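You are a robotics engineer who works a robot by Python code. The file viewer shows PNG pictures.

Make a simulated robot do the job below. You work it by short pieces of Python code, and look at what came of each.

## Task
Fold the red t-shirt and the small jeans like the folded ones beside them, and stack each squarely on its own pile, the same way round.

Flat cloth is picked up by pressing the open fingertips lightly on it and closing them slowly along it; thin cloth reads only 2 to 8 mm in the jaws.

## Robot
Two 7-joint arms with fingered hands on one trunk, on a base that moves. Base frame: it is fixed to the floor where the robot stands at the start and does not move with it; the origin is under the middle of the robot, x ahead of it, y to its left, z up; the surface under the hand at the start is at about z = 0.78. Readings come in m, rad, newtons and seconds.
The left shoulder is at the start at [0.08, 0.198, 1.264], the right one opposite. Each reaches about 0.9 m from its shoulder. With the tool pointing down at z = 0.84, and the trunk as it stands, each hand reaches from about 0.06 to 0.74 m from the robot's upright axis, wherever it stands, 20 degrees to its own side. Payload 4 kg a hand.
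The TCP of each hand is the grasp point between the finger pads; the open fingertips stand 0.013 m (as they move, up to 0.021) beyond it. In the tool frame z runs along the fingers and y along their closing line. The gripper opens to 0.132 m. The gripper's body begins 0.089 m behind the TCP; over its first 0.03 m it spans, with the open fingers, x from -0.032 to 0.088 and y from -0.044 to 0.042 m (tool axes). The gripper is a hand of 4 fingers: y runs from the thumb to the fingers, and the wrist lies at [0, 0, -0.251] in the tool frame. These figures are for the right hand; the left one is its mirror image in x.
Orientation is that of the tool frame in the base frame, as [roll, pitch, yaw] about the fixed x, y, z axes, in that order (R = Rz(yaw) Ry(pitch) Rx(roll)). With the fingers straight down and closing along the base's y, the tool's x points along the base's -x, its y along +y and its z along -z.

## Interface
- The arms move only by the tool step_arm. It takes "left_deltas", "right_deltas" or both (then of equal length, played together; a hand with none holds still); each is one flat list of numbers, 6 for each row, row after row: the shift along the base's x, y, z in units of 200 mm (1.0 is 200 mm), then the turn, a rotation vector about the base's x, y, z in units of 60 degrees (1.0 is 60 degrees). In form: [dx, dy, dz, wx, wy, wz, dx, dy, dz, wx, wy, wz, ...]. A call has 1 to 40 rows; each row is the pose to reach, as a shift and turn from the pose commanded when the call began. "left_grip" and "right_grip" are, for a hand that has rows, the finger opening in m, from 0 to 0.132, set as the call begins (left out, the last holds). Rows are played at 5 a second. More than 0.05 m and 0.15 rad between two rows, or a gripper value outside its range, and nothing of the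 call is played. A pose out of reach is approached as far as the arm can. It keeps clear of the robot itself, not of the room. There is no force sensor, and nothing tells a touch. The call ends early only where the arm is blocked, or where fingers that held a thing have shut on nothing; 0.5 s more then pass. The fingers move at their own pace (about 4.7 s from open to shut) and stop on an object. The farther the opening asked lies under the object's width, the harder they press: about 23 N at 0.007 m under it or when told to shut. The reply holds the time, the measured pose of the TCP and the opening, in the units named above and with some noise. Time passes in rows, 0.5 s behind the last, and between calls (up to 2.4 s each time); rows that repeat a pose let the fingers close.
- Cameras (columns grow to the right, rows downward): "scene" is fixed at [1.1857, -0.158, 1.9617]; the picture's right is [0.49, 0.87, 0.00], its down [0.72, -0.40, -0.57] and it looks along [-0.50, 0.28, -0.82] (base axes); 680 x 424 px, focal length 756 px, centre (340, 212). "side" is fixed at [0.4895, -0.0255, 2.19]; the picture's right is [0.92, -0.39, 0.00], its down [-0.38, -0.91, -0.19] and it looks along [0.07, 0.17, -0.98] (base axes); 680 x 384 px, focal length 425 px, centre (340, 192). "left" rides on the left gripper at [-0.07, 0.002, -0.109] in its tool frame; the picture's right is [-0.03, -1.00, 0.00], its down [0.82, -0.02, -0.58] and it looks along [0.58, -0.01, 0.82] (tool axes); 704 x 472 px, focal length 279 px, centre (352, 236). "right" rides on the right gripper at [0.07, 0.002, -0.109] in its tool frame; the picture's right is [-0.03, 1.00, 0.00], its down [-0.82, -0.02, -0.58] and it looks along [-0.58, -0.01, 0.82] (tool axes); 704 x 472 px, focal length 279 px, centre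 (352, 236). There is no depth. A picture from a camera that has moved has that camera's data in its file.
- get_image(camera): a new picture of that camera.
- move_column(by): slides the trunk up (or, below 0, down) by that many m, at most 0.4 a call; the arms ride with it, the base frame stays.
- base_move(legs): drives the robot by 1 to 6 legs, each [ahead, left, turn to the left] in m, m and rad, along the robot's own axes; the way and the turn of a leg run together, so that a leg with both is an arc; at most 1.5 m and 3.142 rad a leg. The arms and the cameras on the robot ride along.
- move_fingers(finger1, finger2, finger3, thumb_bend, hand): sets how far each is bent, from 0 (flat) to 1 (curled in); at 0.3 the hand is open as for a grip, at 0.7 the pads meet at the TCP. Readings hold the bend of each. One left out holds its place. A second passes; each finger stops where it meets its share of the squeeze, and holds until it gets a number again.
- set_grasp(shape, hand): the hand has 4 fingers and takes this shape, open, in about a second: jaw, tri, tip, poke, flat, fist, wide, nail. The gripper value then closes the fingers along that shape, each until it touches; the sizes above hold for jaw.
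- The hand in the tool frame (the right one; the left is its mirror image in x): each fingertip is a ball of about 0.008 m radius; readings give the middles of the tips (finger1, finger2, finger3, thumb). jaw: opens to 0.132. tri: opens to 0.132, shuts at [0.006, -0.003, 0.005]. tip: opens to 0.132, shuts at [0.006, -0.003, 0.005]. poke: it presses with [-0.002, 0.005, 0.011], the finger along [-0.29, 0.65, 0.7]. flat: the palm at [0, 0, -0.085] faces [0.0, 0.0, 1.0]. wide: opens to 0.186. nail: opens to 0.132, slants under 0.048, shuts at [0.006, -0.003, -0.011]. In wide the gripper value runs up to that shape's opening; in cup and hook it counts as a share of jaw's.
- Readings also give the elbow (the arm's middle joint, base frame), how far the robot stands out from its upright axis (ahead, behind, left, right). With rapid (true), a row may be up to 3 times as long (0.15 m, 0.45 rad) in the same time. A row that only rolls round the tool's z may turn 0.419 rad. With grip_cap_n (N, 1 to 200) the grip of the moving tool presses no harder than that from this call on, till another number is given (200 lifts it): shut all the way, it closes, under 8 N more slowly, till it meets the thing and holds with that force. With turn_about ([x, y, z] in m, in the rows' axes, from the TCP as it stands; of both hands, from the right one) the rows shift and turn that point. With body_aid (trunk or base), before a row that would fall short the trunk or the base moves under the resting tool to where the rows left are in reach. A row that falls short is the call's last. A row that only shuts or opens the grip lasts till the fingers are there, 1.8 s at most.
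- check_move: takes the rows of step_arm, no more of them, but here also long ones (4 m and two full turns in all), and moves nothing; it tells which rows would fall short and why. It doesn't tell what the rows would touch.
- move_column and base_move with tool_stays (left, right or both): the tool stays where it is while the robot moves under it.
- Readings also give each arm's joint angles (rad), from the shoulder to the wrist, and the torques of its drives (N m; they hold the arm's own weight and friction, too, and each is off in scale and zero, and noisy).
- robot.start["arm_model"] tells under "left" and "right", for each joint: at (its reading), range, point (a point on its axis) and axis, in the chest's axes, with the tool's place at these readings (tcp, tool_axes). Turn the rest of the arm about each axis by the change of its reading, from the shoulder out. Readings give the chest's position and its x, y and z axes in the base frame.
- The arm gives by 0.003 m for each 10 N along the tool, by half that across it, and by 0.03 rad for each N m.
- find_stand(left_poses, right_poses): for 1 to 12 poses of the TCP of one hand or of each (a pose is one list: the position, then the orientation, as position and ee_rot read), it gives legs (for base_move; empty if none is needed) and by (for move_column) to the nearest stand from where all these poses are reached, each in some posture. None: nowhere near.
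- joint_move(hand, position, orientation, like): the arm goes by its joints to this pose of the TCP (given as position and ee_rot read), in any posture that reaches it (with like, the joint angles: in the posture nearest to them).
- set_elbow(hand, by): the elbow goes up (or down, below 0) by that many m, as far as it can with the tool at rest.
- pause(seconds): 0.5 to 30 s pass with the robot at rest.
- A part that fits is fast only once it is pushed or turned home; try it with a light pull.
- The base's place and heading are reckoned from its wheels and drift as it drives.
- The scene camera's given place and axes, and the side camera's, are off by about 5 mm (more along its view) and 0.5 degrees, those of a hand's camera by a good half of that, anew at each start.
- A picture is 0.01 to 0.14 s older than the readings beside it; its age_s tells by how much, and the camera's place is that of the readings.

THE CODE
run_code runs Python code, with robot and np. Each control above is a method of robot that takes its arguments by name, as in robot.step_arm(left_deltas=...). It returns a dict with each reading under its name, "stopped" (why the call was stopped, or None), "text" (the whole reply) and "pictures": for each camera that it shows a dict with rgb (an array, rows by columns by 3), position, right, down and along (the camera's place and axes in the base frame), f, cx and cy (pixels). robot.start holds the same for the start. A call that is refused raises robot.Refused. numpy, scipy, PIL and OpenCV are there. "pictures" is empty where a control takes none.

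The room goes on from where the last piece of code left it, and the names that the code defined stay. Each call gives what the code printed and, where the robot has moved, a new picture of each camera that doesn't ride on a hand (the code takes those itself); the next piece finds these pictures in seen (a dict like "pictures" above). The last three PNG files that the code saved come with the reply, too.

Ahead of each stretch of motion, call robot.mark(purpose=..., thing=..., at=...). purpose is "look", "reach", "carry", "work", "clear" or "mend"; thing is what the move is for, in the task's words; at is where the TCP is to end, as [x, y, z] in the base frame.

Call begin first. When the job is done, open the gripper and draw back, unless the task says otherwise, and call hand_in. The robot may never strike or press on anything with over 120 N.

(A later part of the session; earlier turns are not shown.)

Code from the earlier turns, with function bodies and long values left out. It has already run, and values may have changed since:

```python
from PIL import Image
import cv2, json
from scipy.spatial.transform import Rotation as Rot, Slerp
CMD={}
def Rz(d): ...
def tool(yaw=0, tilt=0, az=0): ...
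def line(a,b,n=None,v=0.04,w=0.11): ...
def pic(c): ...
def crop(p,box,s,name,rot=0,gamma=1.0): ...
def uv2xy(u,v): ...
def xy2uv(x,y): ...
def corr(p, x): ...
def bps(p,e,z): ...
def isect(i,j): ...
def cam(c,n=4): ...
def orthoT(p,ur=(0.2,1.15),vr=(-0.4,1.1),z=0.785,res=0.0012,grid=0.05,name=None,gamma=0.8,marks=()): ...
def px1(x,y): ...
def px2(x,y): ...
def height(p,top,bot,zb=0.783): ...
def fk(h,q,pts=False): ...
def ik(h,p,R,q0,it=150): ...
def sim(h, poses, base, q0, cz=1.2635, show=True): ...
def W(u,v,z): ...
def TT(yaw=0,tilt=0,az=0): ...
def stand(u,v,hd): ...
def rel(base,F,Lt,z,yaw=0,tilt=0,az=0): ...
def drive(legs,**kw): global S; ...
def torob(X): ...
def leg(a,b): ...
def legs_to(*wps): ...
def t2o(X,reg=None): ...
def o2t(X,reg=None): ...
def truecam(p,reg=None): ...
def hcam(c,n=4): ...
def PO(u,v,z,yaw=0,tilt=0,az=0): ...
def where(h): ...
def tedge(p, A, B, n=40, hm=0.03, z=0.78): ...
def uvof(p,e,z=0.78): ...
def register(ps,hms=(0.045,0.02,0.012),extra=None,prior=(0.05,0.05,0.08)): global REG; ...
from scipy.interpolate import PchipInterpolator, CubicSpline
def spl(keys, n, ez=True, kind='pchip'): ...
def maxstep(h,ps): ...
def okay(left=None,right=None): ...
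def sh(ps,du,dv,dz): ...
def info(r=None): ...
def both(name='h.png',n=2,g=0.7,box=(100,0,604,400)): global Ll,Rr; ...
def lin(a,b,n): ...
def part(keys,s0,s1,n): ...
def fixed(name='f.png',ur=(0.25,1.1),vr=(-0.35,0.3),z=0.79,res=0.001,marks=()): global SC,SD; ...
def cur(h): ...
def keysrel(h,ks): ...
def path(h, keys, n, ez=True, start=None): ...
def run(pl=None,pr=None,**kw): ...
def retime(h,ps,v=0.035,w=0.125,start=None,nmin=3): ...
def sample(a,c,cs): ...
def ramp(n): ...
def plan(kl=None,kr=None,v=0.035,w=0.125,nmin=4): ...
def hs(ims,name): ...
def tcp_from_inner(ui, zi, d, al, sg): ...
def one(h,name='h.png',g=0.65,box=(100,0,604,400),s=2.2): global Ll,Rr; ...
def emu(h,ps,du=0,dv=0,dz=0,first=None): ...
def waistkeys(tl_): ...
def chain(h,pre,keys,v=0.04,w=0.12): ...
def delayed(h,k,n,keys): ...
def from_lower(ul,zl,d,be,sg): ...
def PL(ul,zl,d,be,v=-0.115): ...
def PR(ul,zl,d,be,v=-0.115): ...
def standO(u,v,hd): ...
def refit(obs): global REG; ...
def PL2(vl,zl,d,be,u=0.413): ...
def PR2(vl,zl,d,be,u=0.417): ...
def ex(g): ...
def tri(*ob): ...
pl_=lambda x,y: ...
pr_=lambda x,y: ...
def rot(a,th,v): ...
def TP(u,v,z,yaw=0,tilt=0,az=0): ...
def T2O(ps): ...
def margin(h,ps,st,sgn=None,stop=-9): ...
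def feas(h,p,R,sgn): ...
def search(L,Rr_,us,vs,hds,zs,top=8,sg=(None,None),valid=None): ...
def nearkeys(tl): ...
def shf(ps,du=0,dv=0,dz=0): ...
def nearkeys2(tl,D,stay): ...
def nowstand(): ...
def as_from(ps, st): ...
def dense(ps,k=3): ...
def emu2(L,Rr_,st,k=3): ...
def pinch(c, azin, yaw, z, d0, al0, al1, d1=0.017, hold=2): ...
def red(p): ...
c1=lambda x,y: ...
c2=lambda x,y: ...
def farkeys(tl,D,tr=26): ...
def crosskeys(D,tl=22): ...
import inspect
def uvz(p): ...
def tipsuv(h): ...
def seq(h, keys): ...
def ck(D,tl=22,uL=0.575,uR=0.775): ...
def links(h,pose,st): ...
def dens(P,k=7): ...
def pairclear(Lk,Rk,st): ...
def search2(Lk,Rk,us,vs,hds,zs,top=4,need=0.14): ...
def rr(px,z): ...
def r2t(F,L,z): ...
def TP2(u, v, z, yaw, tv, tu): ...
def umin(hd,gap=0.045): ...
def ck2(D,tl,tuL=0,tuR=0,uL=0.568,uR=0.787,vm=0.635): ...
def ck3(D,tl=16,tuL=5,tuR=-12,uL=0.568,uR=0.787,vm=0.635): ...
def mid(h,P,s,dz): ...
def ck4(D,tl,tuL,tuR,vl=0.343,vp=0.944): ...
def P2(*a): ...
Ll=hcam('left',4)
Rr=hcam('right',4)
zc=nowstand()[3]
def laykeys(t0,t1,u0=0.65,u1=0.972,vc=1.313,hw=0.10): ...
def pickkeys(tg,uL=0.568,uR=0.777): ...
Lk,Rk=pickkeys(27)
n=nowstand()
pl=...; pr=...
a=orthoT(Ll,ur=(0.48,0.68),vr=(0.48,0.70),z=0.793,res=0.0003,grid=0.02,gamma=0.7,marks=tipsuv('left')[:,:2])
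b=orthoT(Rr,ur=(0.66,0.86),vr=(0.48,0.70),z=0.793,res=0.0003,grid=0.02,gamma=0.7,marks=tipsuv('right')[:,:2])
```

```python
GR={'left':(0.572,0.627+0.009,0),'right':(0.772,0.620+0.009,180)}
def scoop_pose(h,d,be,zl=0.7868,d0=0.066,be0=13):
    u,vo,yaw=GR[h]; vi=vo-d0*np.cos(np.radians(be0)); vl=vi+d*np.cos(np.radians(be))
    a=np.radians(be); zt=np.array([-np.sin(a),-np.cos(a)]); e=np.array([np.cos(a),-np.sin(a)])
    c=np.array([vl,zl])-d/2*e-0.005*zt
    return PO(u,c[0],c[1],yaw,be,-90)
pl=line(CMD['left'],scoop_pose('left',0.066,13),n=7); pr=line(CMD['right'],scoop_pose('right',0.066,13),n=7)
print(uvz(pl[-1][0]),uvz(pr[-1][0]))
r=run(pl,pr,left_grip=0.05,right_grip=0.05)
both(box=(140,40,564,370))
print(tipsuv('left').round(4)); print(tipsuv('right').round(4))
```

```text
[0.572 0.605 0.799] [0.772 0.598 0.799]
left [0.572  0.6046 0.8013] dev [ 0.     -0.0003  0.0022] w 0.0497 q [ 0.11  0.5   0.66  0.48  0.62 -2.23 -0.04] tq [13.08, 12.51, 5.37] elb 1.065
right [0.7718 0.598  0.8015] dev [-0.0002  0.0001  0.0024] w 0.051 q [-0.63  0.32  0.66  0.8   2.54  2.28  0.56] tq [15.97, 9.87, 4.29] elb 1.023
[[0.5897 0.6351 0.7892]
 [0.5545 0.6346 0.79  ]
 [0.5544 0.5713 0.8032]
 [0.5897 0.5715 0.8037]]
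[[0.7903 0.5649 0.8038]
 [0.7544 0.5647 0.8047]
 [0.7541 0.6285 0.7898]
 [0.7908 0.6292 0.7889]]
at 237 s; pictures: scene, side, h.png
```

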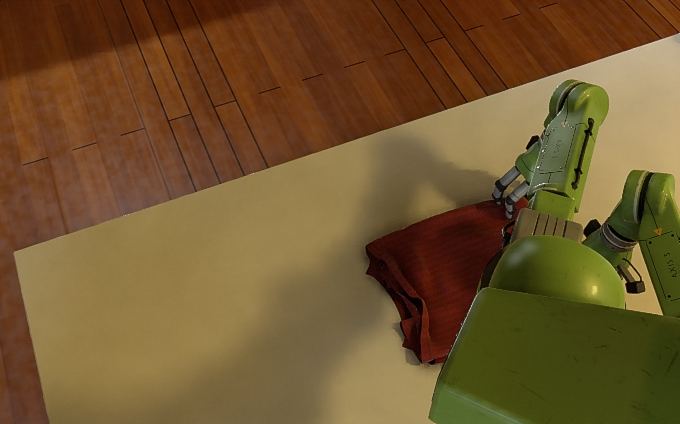

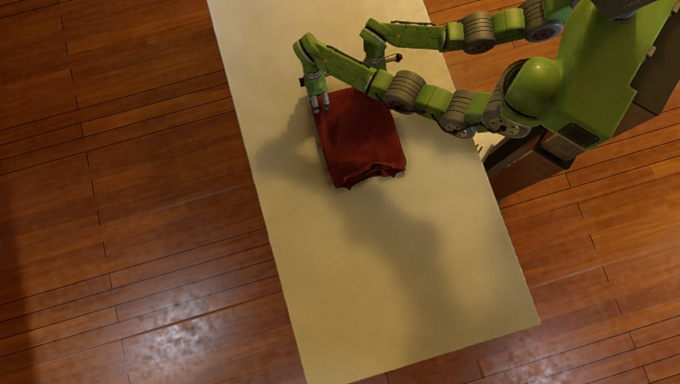

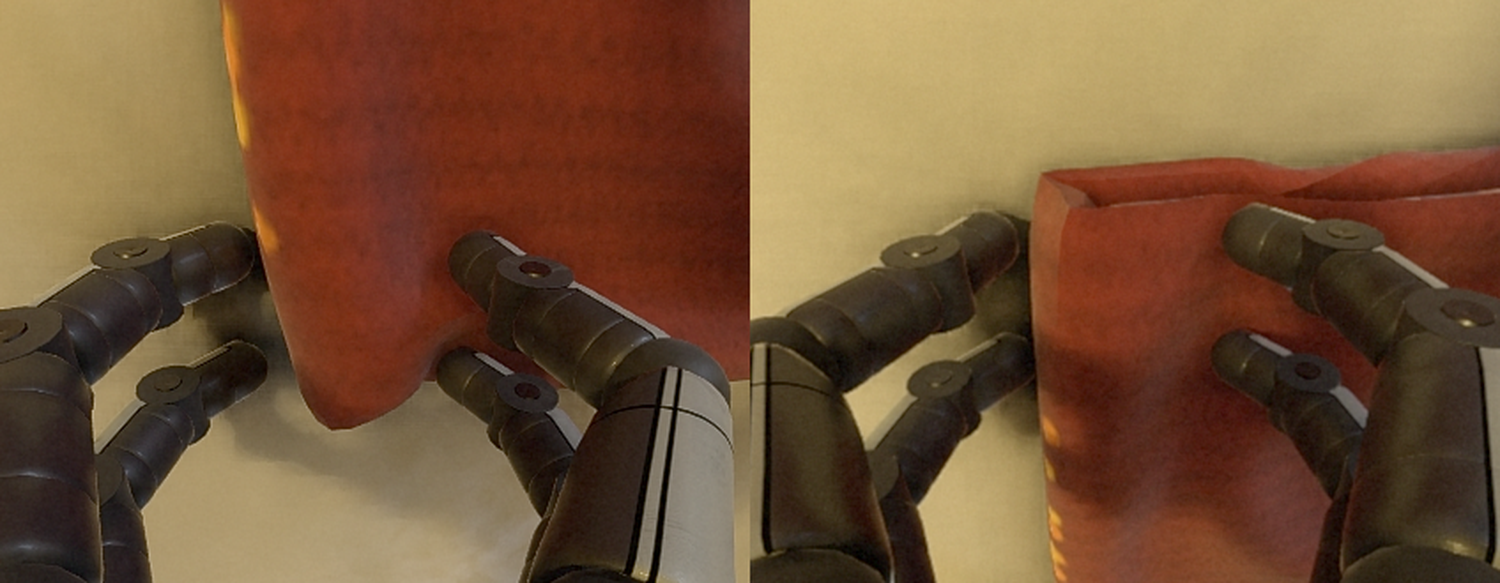

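```python
def scoop(h):
    out=[]; n=8
    for i in range(1,n+1):
        d=max(0.023,0.066-0.0056*i); out.append(scoop_pose(h,d,13+(27-13)*i/n,zl=0.7872+0.0015*max(0,i-5)/3))
    return out+out[-1:]*2
pl,pr=scoop('left'),scoop('right'); print([uvz(p[0]) for p in pl])
robot.mark(purpose='reach',thing='red t-shirt',at=[float(x) for x in pl[-1][0]])
r=run(pl,pr,left_grip=0.0,right_grip=0.0)
both(box=(180,40,524,340),g=0.6)
print(tipsuv('left').round(4)); print(tipsuv('right').round(4))
```

```text
[array([0.572, 0.602, 0.8  ]), array([0.572, 0.599, 0.8  ]), array([0.572, 0.597, 0.8  ]), array([0.572, 0.594, 0.799]), array([0.572, 0.591, 0.799]), array([0.572, 0.589, 0.799]), array([0.572, 0.586, 0.798]), array([0.572, 0.584, 0.798]), array([0.572, 0.584, 0.798]), array([0.572, 0.584, 0.798])]
left [0.5722 0.5841 0.7996] dev [ 0.0002 -0.0001  0.0012] w 0.0065 q [ 0.06  0.73  0.44  0.3   0.49 -2.27  0.03] tq [15.55, 12.17, 4.91] elb 1.091
right [0.7715 0.5764 0.7999] dev [-0.0005 -0.0008  0.0015] w 0.006 q [-0.57  0.38  0.56  0.75  2.78  2.28  0.53] tq [17.53, 9.22, 4.22] elb 1.023
[[0.5898 0.592  0.7894]
 [0.5545 0.5885 0.7902]
 [0.5542 0.5693 0.8003]
 [0.5905 0.5714 0.8008]]
[[0.7897 0.5632 0.8011]
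 [0.7538 0.5653 0.8007]
 [0.7542 0.5849 0.7906]
 [0.7907 0.5825 0.7902]]
at 240 s; pictures: scene, side, h.png
```

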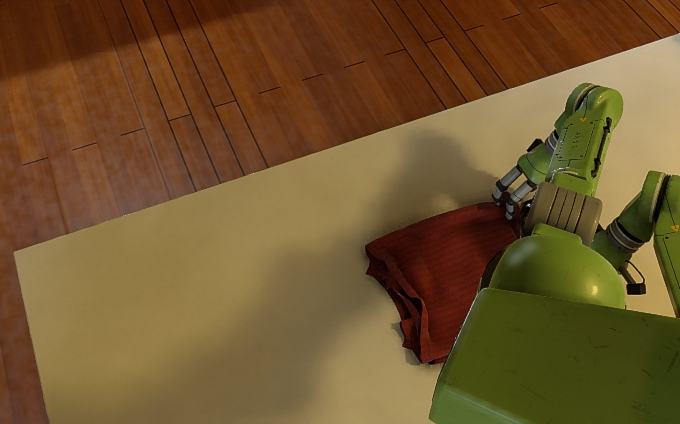

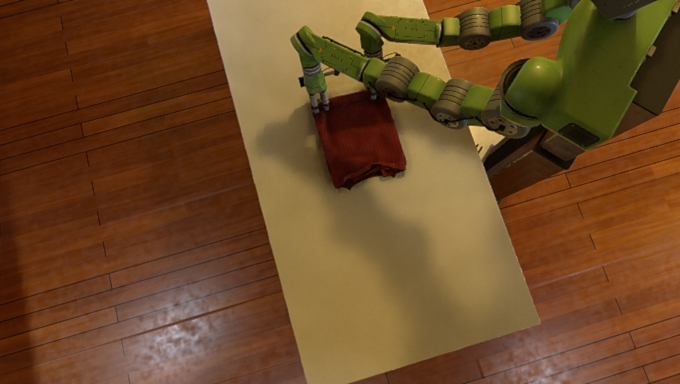

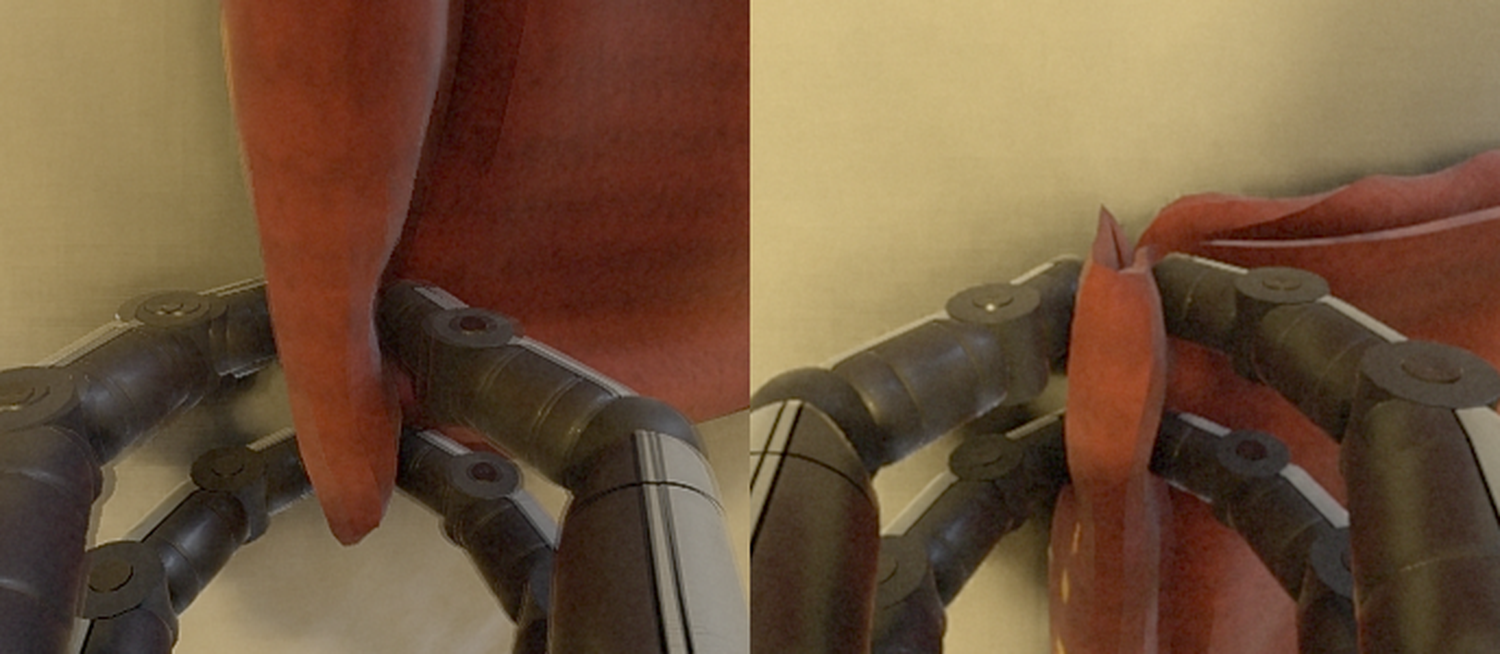

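```python
def pair(cu,cv,cz,psi,t,lat,sv,sz,hw=0.10):
    # psi: turn from the pick-up; t: lean toward the chest side; lat: wrists spread; sv,sz: left hand's lead along the cloth
    Q=Rz(psi); out=[]
    for sg,yaw,tu in((-1,0,0.3*lat),(1,180,-lat)):
        p=np.array([cu,cv,cz])+Q.apply([sg*hw,-sg*sv/2,-sg*sz/2])
        R=Q*Rot.from_rotvec([np.radians(t),0,0])*Rot.from_rotvec([0,-np.radians(tu),0])*tool(yaw,0,0)
        out.append((p,R))
    return out
def pairpath(keys,v=0.03,w=0.11,nmax=40):
    K=np.array(keys,float); d=np.r_[0,np.cumsum(np.linalg.norm(np.diff(K[:,:3],axis=0),axis=1)+0.001*np.abs(np.diff(K[:,4])))]
    f=PchipInterpolator(d,K); ss=np.linspace(0,d[-1],300); P=[pair(*f(s)) for s in ss]
    vv=np.interp(ss,d,v) if np.ndim(v) else np.full(300,v)
    c=np.r_[0,np.cumsum([max(np.hypot(np.linalg.norm(P[i+1][k][0]-P[i][k][0])/vv[i],(P[i+1][k][1]*P[i][k][1].inv()).magnitude()/w) for k in(0,1)) for i in range(299)])]
    n=min(nmax,int(np.ceil(c[-1]+2.2))); P=[pair(*f(s)) for s in np.interp(ramp(n)*c[-1],c,ss)]
    return [p[0] for p in P],[p[1] for p in P]
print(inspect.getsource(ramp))
n=nowstand(); cl,cr=np.array(cur('left')),np.array(cur('right')); c0=(cl+cr)/2
a=pair(*c0,0,-27,0,0.007,0)
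print([(np.linalg.norm(x[0]-CMD[h][0]).round(4),(x[1]*CMD[h][1].inv()).magnitude().round(4)) for x,h in zip(T2O(a),('left','right'))])
FS=(1.58,1.313,180); ah=FS[0]-0.65; ce=n[:2]+ah*np.array([np.cos(np.radians(n[2])),np.sin(np.radians(n[2]))]); pe=n[2]-90
for lat in (6,10):
    keys=[(*c0,0,-27,0,0.007,0),(0.672,0.570,0.895,0,-12,0.6*lat,0.006,0.003),(0.672,0.572,1.0,0,12,lat,0.003,0.006),(0.670,0.605,1.115,2,38,lat*0.8,0,0.007),(0.648,0.78,1.19,20,59,0,0,0.007),(*ce,1.21,pe,72,0,0,0.007)]
    Lk,Rk=pairpath(keys,v=[0.026,0.026,0.026,0.028,0.04,0.034])
    m,c=pairclear(Lk,Rk,tuple(n)); print(len(Lk),m.round(2),c.round(3))
pl,pr=T2O(Lk),T2O(Rk); print(maxstep('left',pl),maxstep('right',pr),okay(pl,pr))
```

```text
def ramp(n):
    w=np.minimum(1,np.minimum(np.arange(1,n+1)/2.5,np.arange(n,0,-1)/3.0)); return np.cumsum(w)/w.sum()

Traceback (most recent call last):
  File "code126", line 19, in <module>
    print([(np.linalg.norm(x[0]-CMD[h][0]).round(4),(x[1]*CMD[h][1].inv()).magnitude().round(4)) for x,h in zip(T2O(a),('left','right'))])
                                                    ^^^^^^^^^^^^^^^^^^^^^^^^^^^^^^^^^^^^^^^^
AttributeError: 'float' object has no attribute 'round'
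at 240 s; pictures: none, as the robot has not moved
```

```python
print([(round(np.linalg.norm(x[0]-CMD[h][0]),4),round((x[1]*CMD[h][1].inv()).magnitude(),4)) for x,h in zip(T2O(a),('left','right'))])
FS=(1.58,1.313,180); ah=FS[0]-0.65; ce=n[:2]+ah*np.array([np.cos(np.radians(n[2])),np.sin(np.radians(n[2]))]); pe=n[2]-90
for lat in (6,12):
    keys=[(*c0,0,-27,0,0.007,0),(0.672,0.570,0.895,0,-12,0.6*lat,0.006,0.003),(0.672,0.572,1.0,0,12,lat,0.003,0.006),(0.670,0.605,1.115,2,38,lat*0.8,0,0.007),(0.648,0.78,1.19,20,59,0,0,0.007),(*ce,1.21,pe,72,0,0,0.007)]
    Lk,Rk=pairpath(keys,v=[0.026,0.026,0.026,0.028,0.04,0.034])
    m,c=pairclear(Lk,Rk,tuple(n)); print(len(Lk),m.round(2),c.round(3))
pl,pr=T2O(Lk),T2O(Rk); print(maxstep('left',pl),maxstep('right',pr),okay(pl,pr))
```

```text
[(np.float64(0.0), 0.0), (np.float64(0.0), 0.0)]
36 [0.21 0.27 0.3  0.29 0.26 0.24 0.24 0.25 0.23 0.18 0.17 0.15 0.13 0.13 0.12 0.14 0.12 0.15 0.18 0.23 0.28 0.34 0.41 0.47 0.49 0.53 0.59 0.66 0.73 0.75 0.62 0.51 0.39 0.29 0.21 0.17] [0.142 0.139 0.137 0.136 0.136 0.134 0.131 0.129 0.127 0.126 0.126 0.126 0.128 0.13  0.134 0.14  0.145 0.151 0.157 0.165 0.171 0.175 0.176 0.179 0.183 0.187 0.19  0.193 0.196 0.199 0.2   0.2   0.2
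 0.2   0.2   0.2  ]
36 [0.2  0.27 0.29 0.28 0.26 0.25 0.23 0.21 0.22 0.19 0.16 0.14 0.13 0.14 0.14 0.15 0.16 0.17 0.2  0.24 0.29 0.35 0.41 0.47 0.49 0.53 0.59 0.66 0.73 0.75 0.62 0.51 0.39 0.28 0.21 0.17] [0.144 0.142 0.144 0.145 0.143 0.142 0.142 0.141 0.141 0.141 0.14  0.139 0.14  0.142 0.145 0.15  0.154 0.162 0.171 0.174 0.18  0.183 0.181 0.181 0.184 0.187 0.19  0.193 0.196 0.199 0.2   0.2   0.2
 0.2   0.2   0.2  ]
(np.float64(0.02610945755320501), 0.07563946240031964) (np.float64(0.033189752889668106), 0.07686749183867198) ok
at 240 s; pictures: scene, side
```

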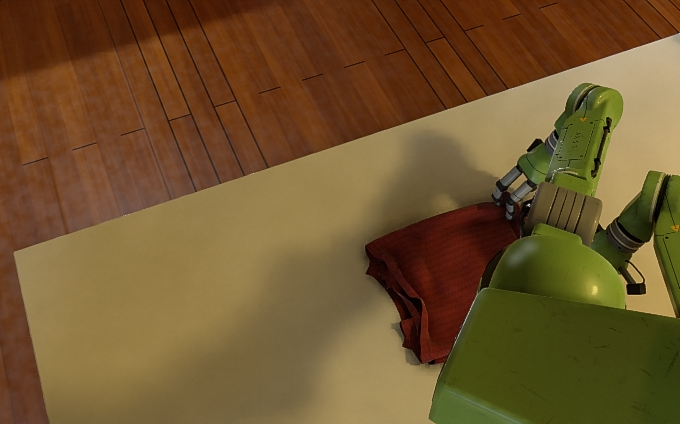

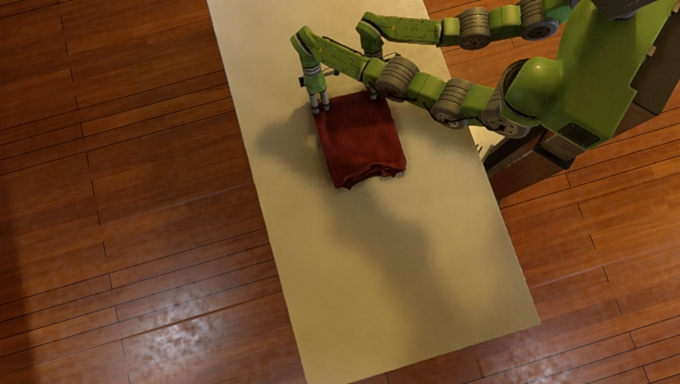

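```python
robot.mark(purpose='carry',thing='red t-shirt',at=[float(x) for x in PO(0.965,1.213,0.845)[0]])
r=run(pl,pr)
both(box=(0,0,704,472),g=0.6)
```

```text
left [0.5008 0.9835 1.2132] dev [ 0.0004 -0.0011 -0.0003] w 0.0065 q [-0.16  1.09  0.48  0.44  0.01 -0.88  0.45] tq [21.68, 15.46, 7.9] elb 1.203
right [0.652 1.114 1.207] dev [-0.0003 -0.0007  0.0005] w 0.0052 q [-0.16  1.08  0.45  0.45  2.69  0.87 -0.02] tq [28.27, 12.89, 7.87] elb 1.198
at 249 s; pictures: scene, side, h.png
```

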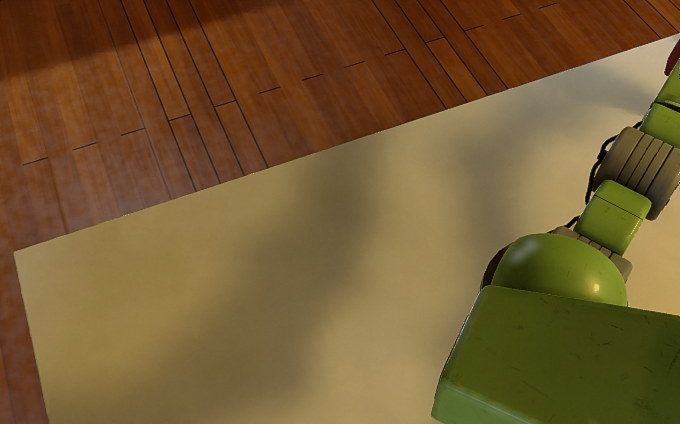

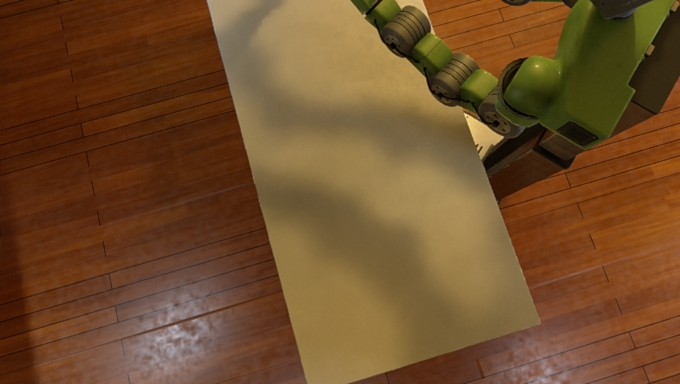

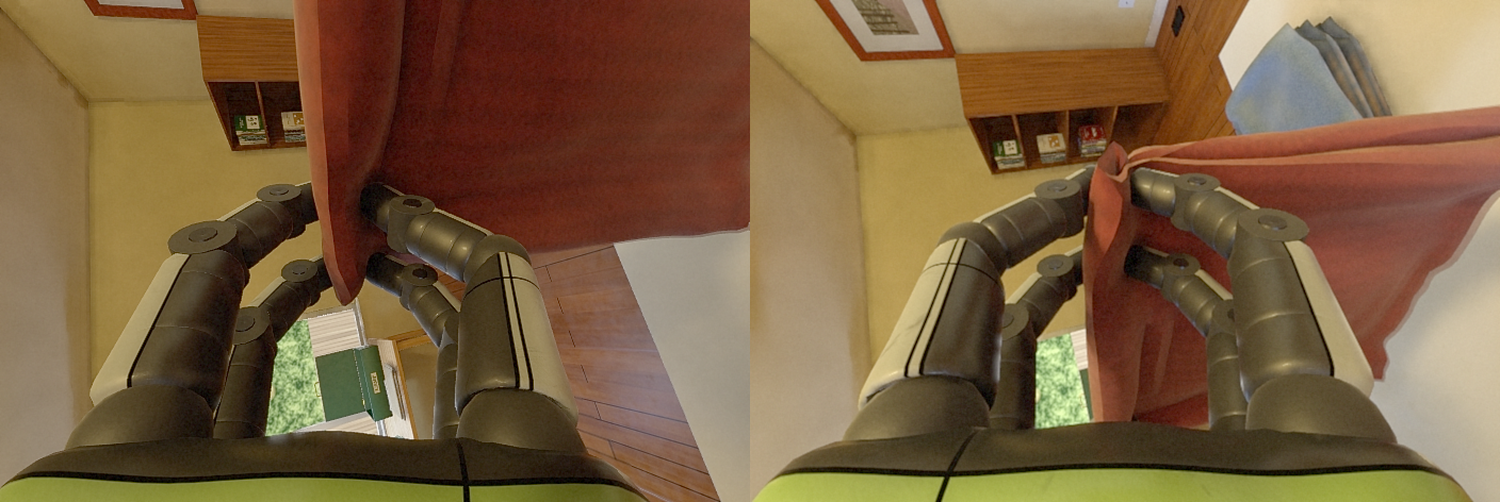

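```python
Rr=hcam('right',4); crop(Rr,(340,60,704,420),3,'r.png',-90,0.6)
L=legs_to(standO(*FS)); print(np.round(L,3))
r=drive(L)
print(nowstand(),where('left'),where('right'))
both(box=(0,0,704,472),g=0.6)
```

```text
[[ 0.044 -1.08   0.862]]
time 258.8 | stopped None
left_position [0.8477, 1.1085, 1.2133] | left_ee_rot [1.888, 0.0, -1.641] | left_grip_width 0.0065
left_joint angles [-0.159, 1.087, 0.471, 0.435, 0.007, -0.876, 0.445]
right_position [0.8617, 1.3075, 1.2063] | right_ee_rot [-1.887, 0.002, 1.505] | right_grip_width 0.0049
right_joint angles [-0.162, 1.079, 0.456, 0.454, 2.693, 0.867, -0.014]
robot x, y, heading [1.781, 1.1433, 3.069] | chest position [1.7741, 1.1443, 1.2466]
[  1.58356026   1.30764695 178.39059358   1.2466    ] [0.6527 1.2314 1.2133] [0.6579 1.4308 1.2063]
at 259 s; pictures: scene, side, r.png, h.png
```

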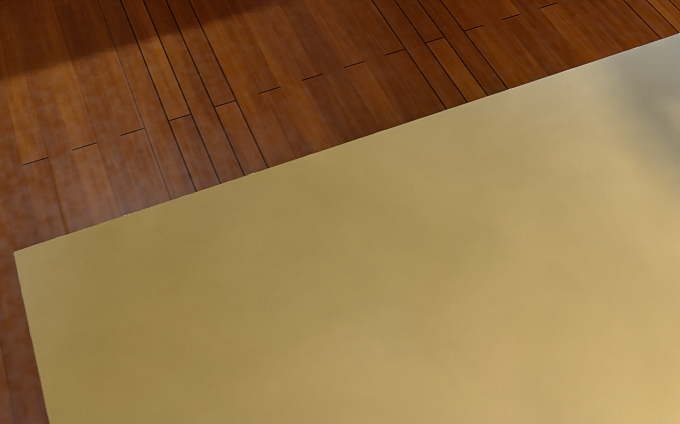

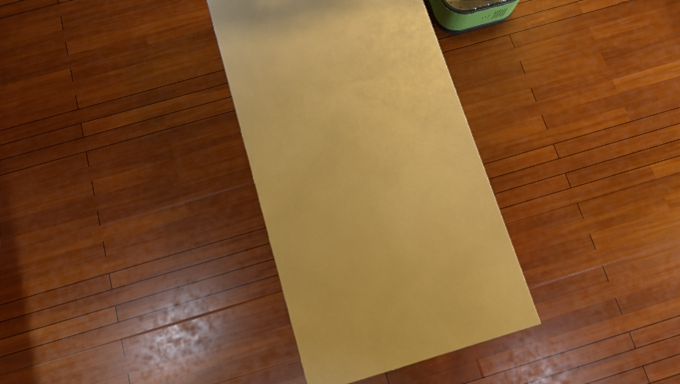

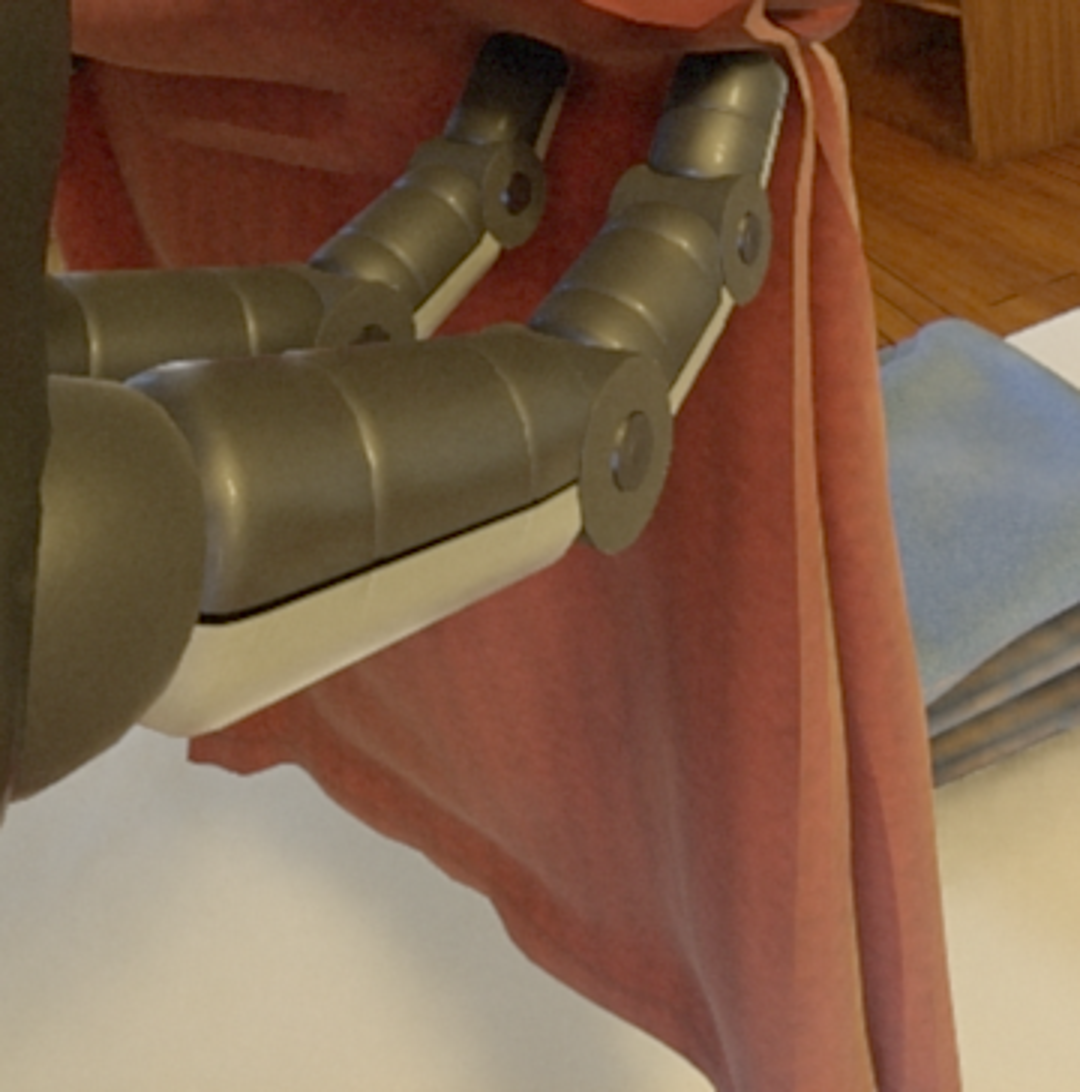

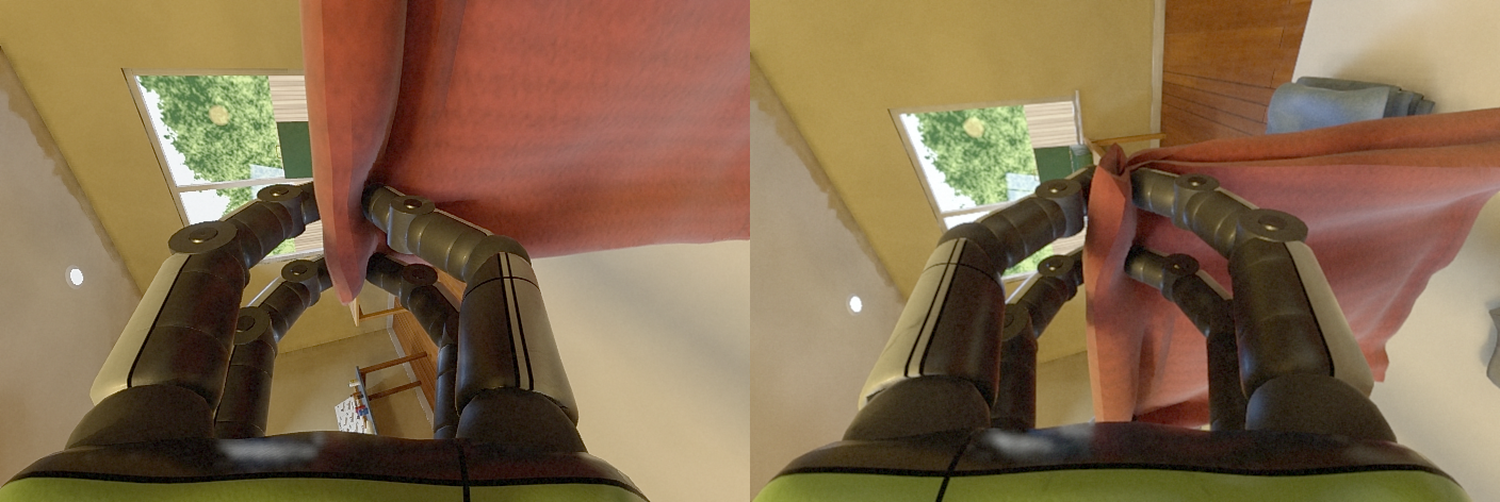

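```python
Ll=hcam('left',5); Rr=hcam('right',5)
a=orthoT(Ll,ur=(0.2,1.15),vr=(-0.45,1.25),z=0.78,res=0.0015,grid=0.1,gamma=0.7,name='l.png')
b=orthoT(Rr,ur=(0.2,1.0),vr=(0.9,1.7),z=0.78,res=0.0008,grid=0.05,gamma=0.7,name='o.png')
crop(Rr,(440,0,704,472),2.6,'r.png',90,0.6)
```

```text
at 259 s; pictures: l.png, o.png, r.png
```

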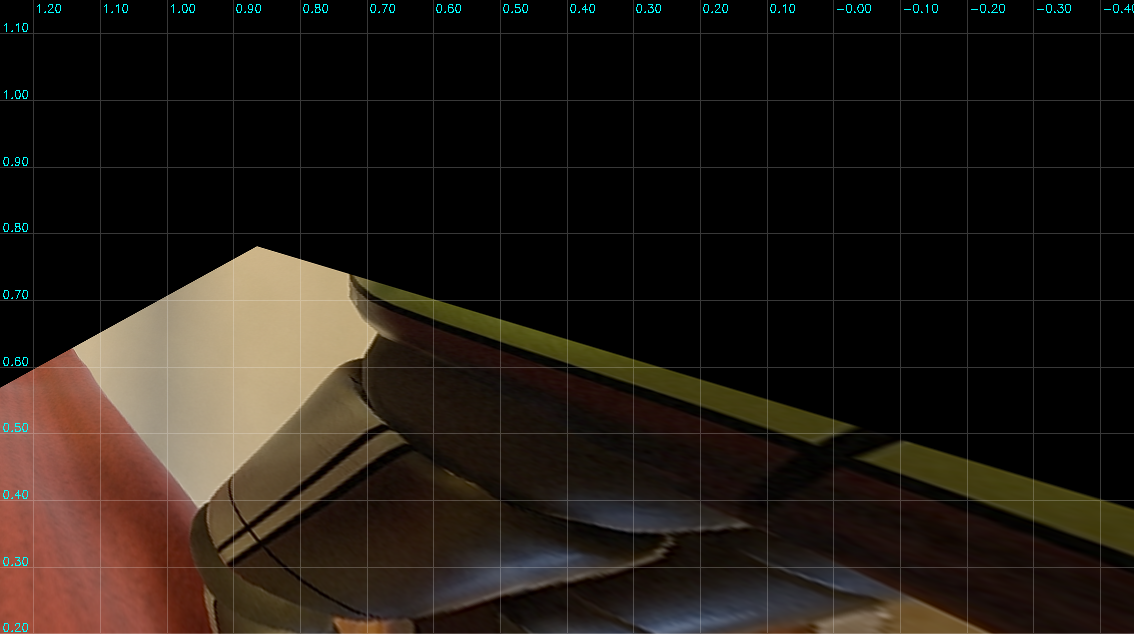

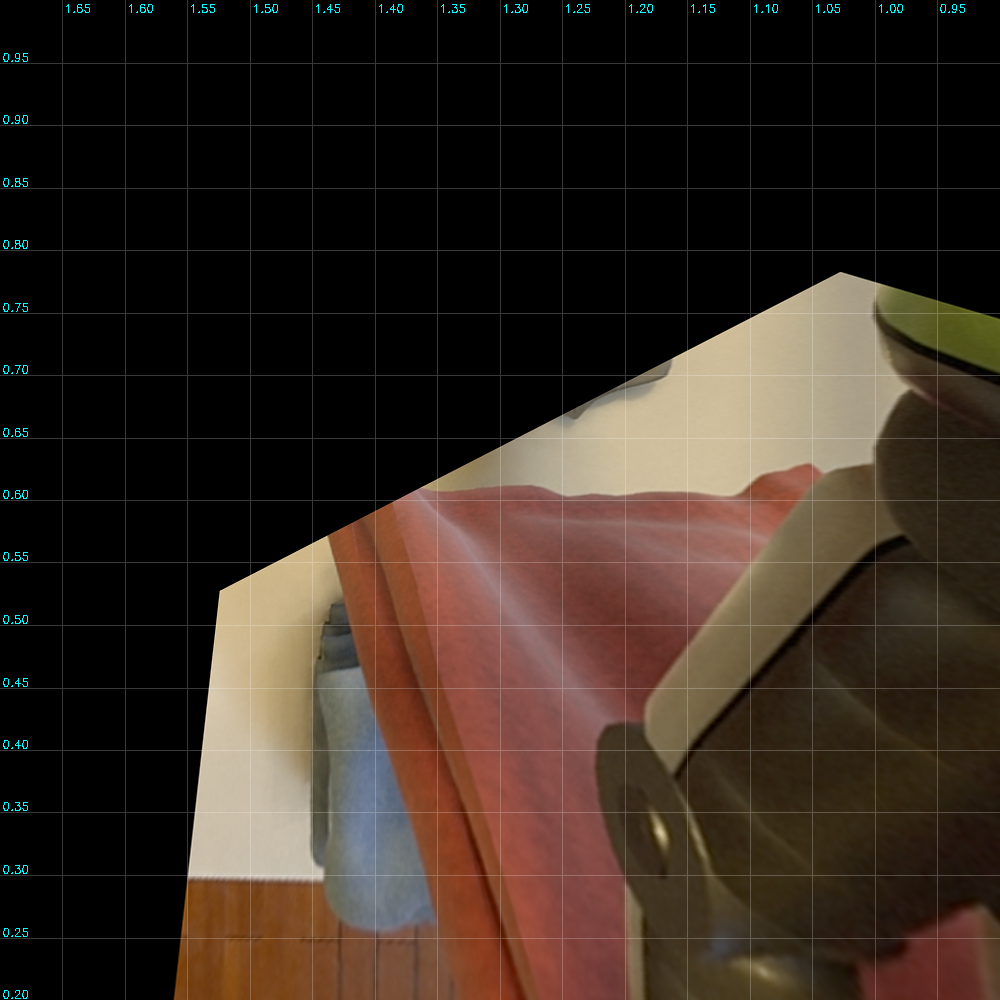

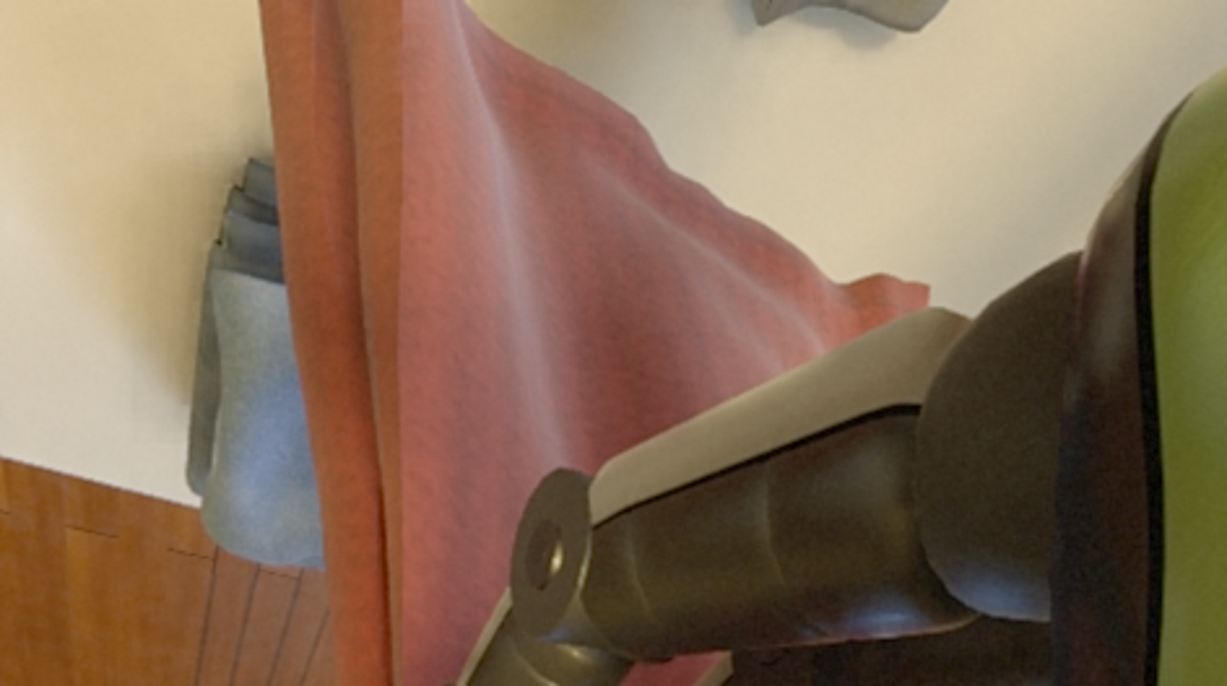

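```python
SD=cam('side',4)
def plank_angle(p,ur,vr,res):
    im=orthoT(p,ur=ur,vr=vr,z=0.0,res=res,grid=0,gamma=1.0).astype(np.float32); g=im[...,0]; ok=(im[...,0]>im[...,2]*1.6)&(im[...,0]>40)&(im[...,1]>im[...,0]*0.35)&(im[...,1]<im[...,0]*0.72)
    ok=cv2.erode(ok.astype(np.uint8),np.ones((7,7)))>0
    hp=(g-cv2.blur(g,(15,1)))*ok; yy,xx=np.nonzero(ok); best=[]
    for a in np.arange(-4,4.01,0.1):
        x=xx-np.tan(np.radians(a))*(yy-g.shape[0]/2); b=np.round(x-x.min()).astype(int)
        s=np.bincount(b,hp[yy,xx]); c=np.bincount(b)+50; best.append((s**2/c).sum())
    i=int(np.argmax(best)); return round(-4+0.1*i,2),im.astype(np.uint8)
a1,i1=plank_angle(SD,(-0.9,0.1),(-0.6,0.9),0.003); print('side',a1)
a2,i2=plank_angle(Rr,(-2.2,-0.4),(0.7,1.9),0.003); print('right',a2)
Image.fromarray(i2).save('o.png')
b=orthoT(SD,ur=(1.1,2.0),vr=(0.8,1.6),z=0.2,res=0.001,grid=0.05,gamma=0.7,name='l.png')
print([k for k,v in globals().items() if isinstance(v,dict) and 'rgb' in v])
```

```text
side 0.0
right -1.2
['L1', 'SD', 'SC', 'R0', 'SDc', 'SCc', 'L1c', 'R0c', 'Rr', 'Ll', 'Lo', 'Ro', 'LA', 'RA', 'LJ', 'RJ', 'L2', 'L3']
at 259 s; pictures: o.png, l.png
```

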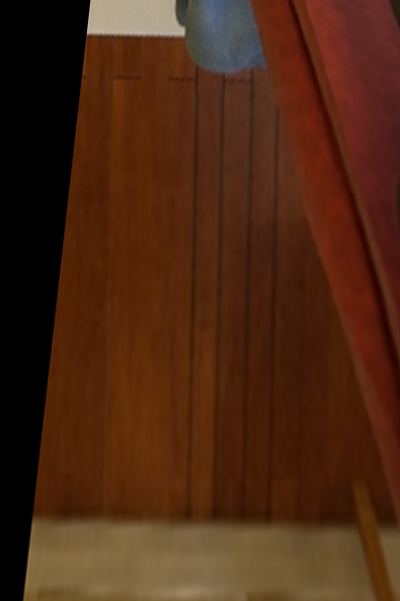

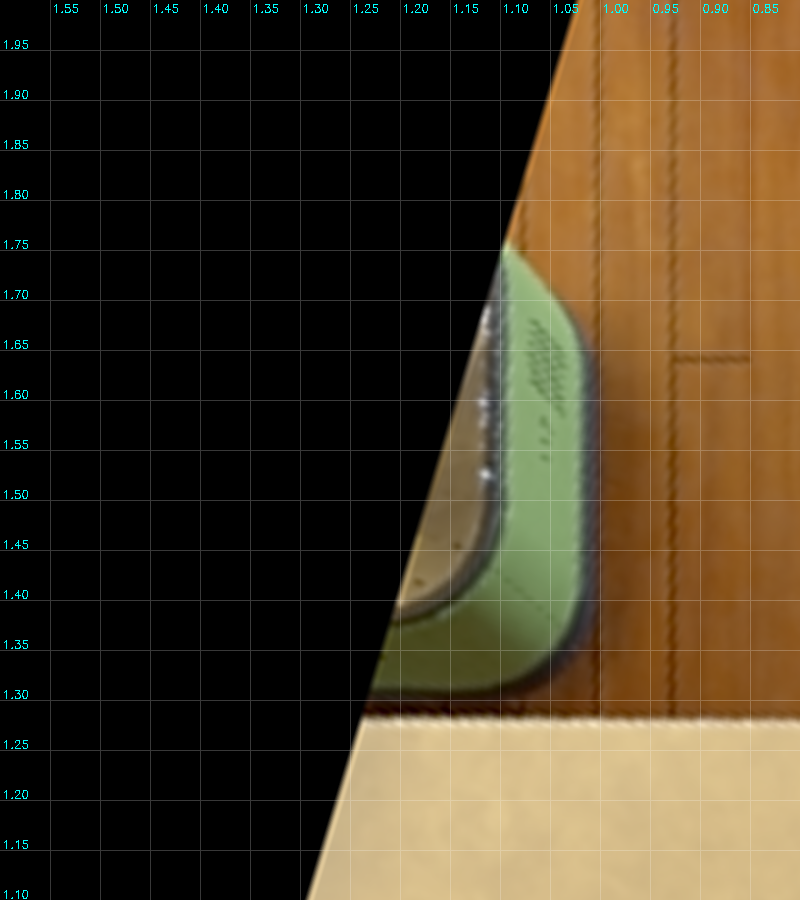

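```python
ims=[]
for k in ['Lo','Ro','LA','RA','LJ','RJ','L2','L3']:
    p=globals()[k]; print(k,uvz(t2o(p['position'])))
    im=orthoT(p,ur=(0.3,1.1),vr=(1.05,1.65),z=0.80,res=0.0016,grid=0.1,gamma=0.7); cv2.putText(im,k,(150,40),0,0.8,(255,255,255),2); ims.append(im)
Image.fromarray(np.vstack([np.hstack(ims[:4]),np.hstack(ims[4:])])).save('o.png')
```

```text
Lo [0.543 1.241 1.048]
Ro [0.53  0.822 1.052]
LA [0.338 1.445 1.011]
RA [0.332 1.14  1.019]
LJ [0.34  1.518 1.048]
RJ [0.34  1.098 1.053]
L2 [0.507 1.241 1.048]
L3 [0.432 0.879 0.984]
at 259 s; pictures: o.png
```

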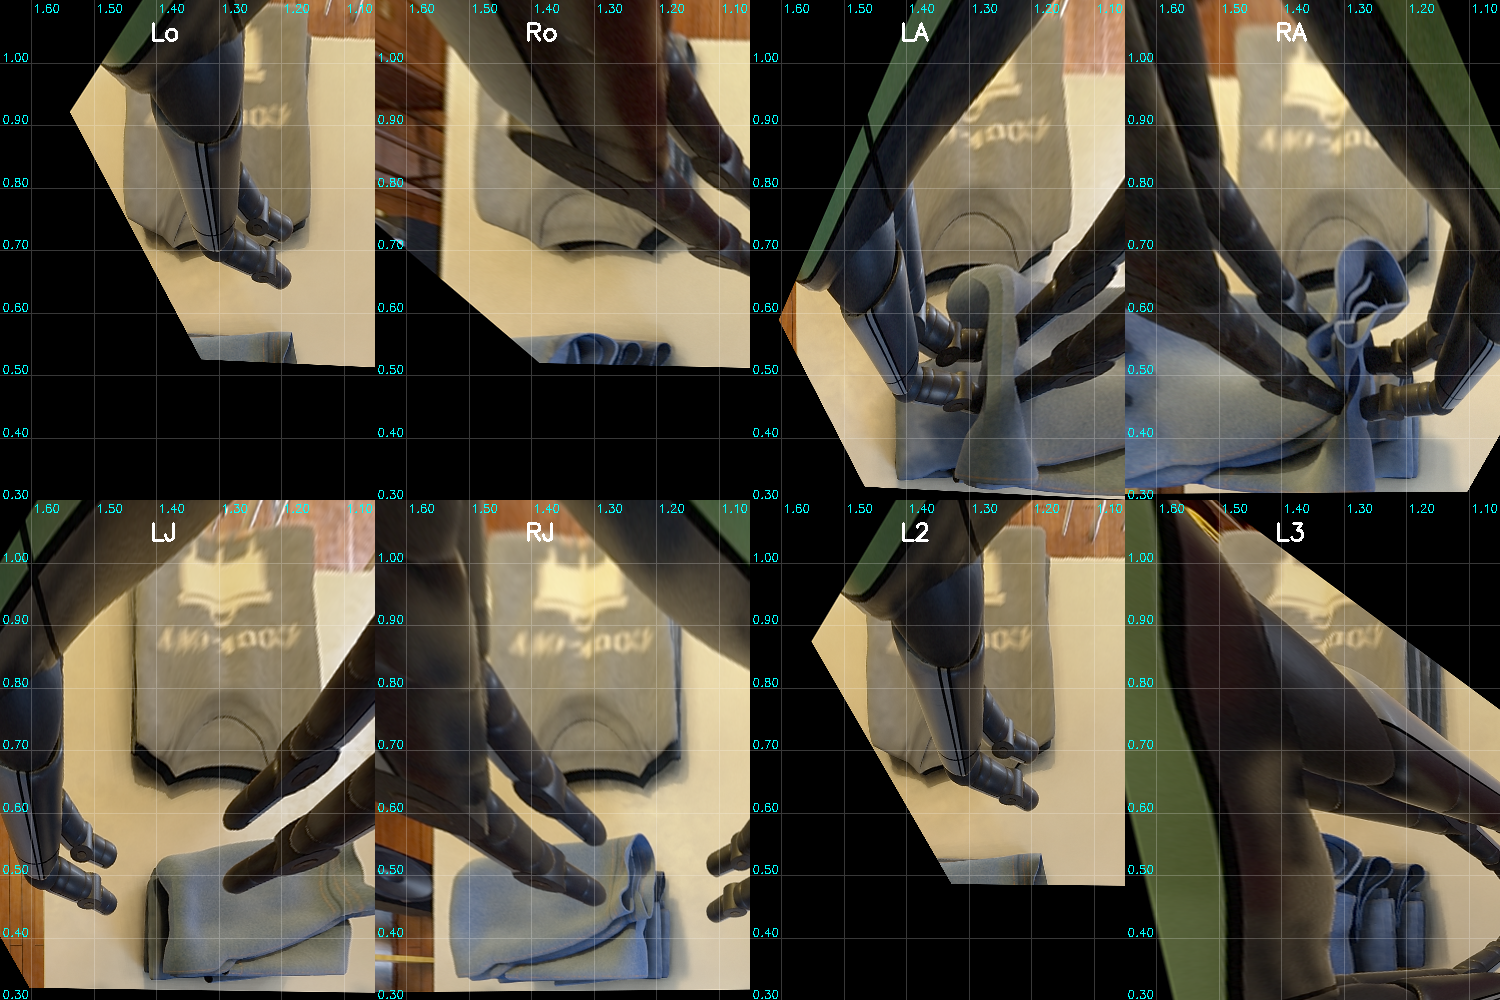

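```python
n=nowstand()
refit([((0.670,1.252),(0.664,1.235)),((0.297,1.5),(0.288,None)),((n[0],n[1]),(None,n[1]+0.002)),((0.48,1.447),(None,1.428))])
print(nowstand(),where('left'),where('right'))
n=nowstand(); cl,cr=np.array(cur('left')),np.array(cur('right')); c0=(cl+cr)/2
psi0=np.degrees(np.arctan2(*(cr-cl)[[1,0]])); print(c0,psi0)
def laykeys2(vc,u1=0.962):
    return [(*c0,psi0,72,0,0,0.007),(0.652,vc,1.16,90,68,0,0,0.007),(0.672,vc,1.118,90,64,0,0,0.007),(0.74,vc,1.055,90,59,0,0.002,0.006),(0.85,vc,0.955,90,51,0,0.005,0.004),(u1,vc,0.852,90,42,0,0.007,0)]
Lk,Rk=pairpath(laykeys2(1.307),v=0.022)
m,c=pairclear(Lk,Rk,tuple(n)); print(len(Lk),m.round(2))
pl,pr=T2O(Lk),T2O(Rk); print(maxstep('left',pl),maxstep('right',pr),okay(pl,pr))
print([uvz(p[0]) for p in (pl[0],pl[-1],pr[0],pr[-1])])
```

```text
res [ 0.0009  0.001  -0.0009 -0.0004 -0.0007] REG [ 0.1236 -0.0628  0.0436] robot [1.577 1.309] 179.5
[  1.57717347   1.30927976 179.49512086   1.2466    ] [0.648  1.2151 1.2133] [0.6493 1.4146 1.2063]
[0.6486331  1.31480806 1.2098    ] 89.63014506714013
26 [0.18 0.18 0.18 0.18 0.18 0.19 0.21 0.22 0.24 0.26 0.27 0.29 0.3  0.31 0.33 0.34 0.34 0.35 0.36 0.37 0.37 0.35 0.3  0.24 0.21 0.19]
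(np.float64(0.02044524290813115), 0.030721189665061845) (np.float64(0.020555558974598886), 0.030721189665061845) ok
[array([0.648, 1.213, 1.205]), array([0.958, 1.207, 0.852]), array([0.649, 1.413, 1.198]), array([0.966, 1.407, 0.852])]
at 259 s; pictures: scene, side
```

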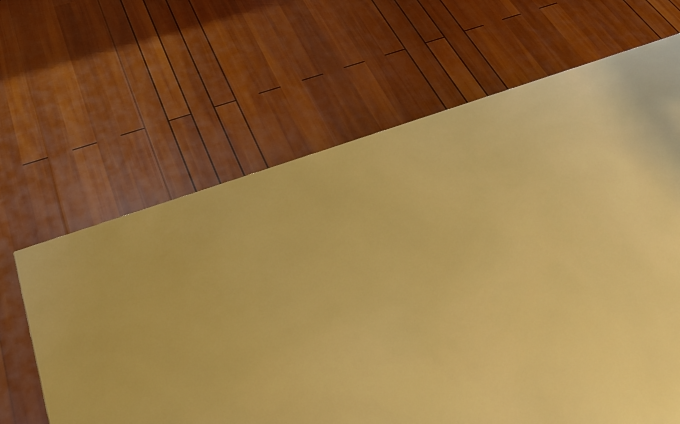

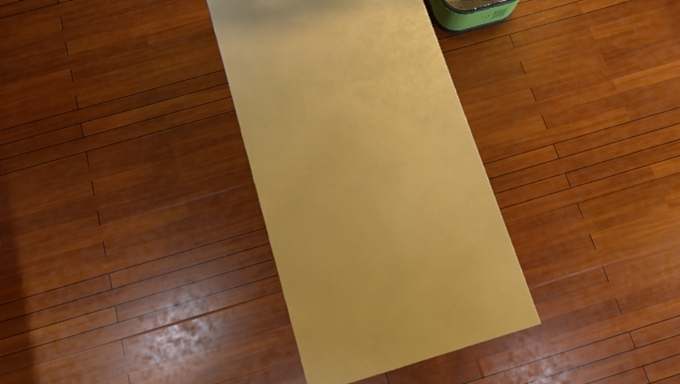

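```python
def laykeys2(vc,u1=0.950):
    return [(*c0,psi0,72,0,0,0.007),(0.641,vc,1.135,90,70,0,0,0.007),(0.650,vc,1.086,90,67,0,0,0.007),(0.70,vc,1.064,90,63,0,-0.001,0.007),(0.765,vc,1.022,90,58,0,-0.003,0.006),(0.86,vc,0.94,90,51,0,-0.005,0.003),(u1,vc,0.862,90,44,0,-0.007,0)]
Lk,Rk=pairpath(laykeys2(1.307),v=0.021)
m,c=pairclear(Lk,Rk,tuple(n)); print(len(Lk),m.round(2))
pl,pr=T2O(Lk),T2O(Rk); print(maxstep('left',pl),maxstep('right',pr),okay(pl,pr))
print(np.array([uvz(p[0])[[0,2]] for p in pl]).T)
```

```text
27 [0.18 0.17 0.17 0.15 0.14 0.14 0.16 0.17 0.19 0.2  0.23 0.24 0.26 0.28 0.29 0.29 0.3  0.31 0.32 0.33 0.34 0.35 0.35 0.31 0.25 0.21 0.19]
(np.float64(0.020413538875426664), 0.02871185724345721) (np.float64(0.02045430176747214), 0.02871185724345721) ok
[[0.646 0.644 0.642 0.641 0.641 0.644 0.65  0.666 0.686 0.704 0.721 0.738 0.755 0.771 0.787 0.802 0.817 0.832 0.847 0.862 0.878 0.893 0.908 0.923 0.938 0.948 0.953]
 [1.205 1.189 1.169 1.149 1.129 1.109 1.09  1.079 1.073 1.066 1.056 1.045 1.033 1.022 1.009 0.996 0.982 0.969 0.955 0.942 0.928 0.915 0.902 0.889 0.875 0.866 0.862]]
at 259 s; pictures: scene, side
```

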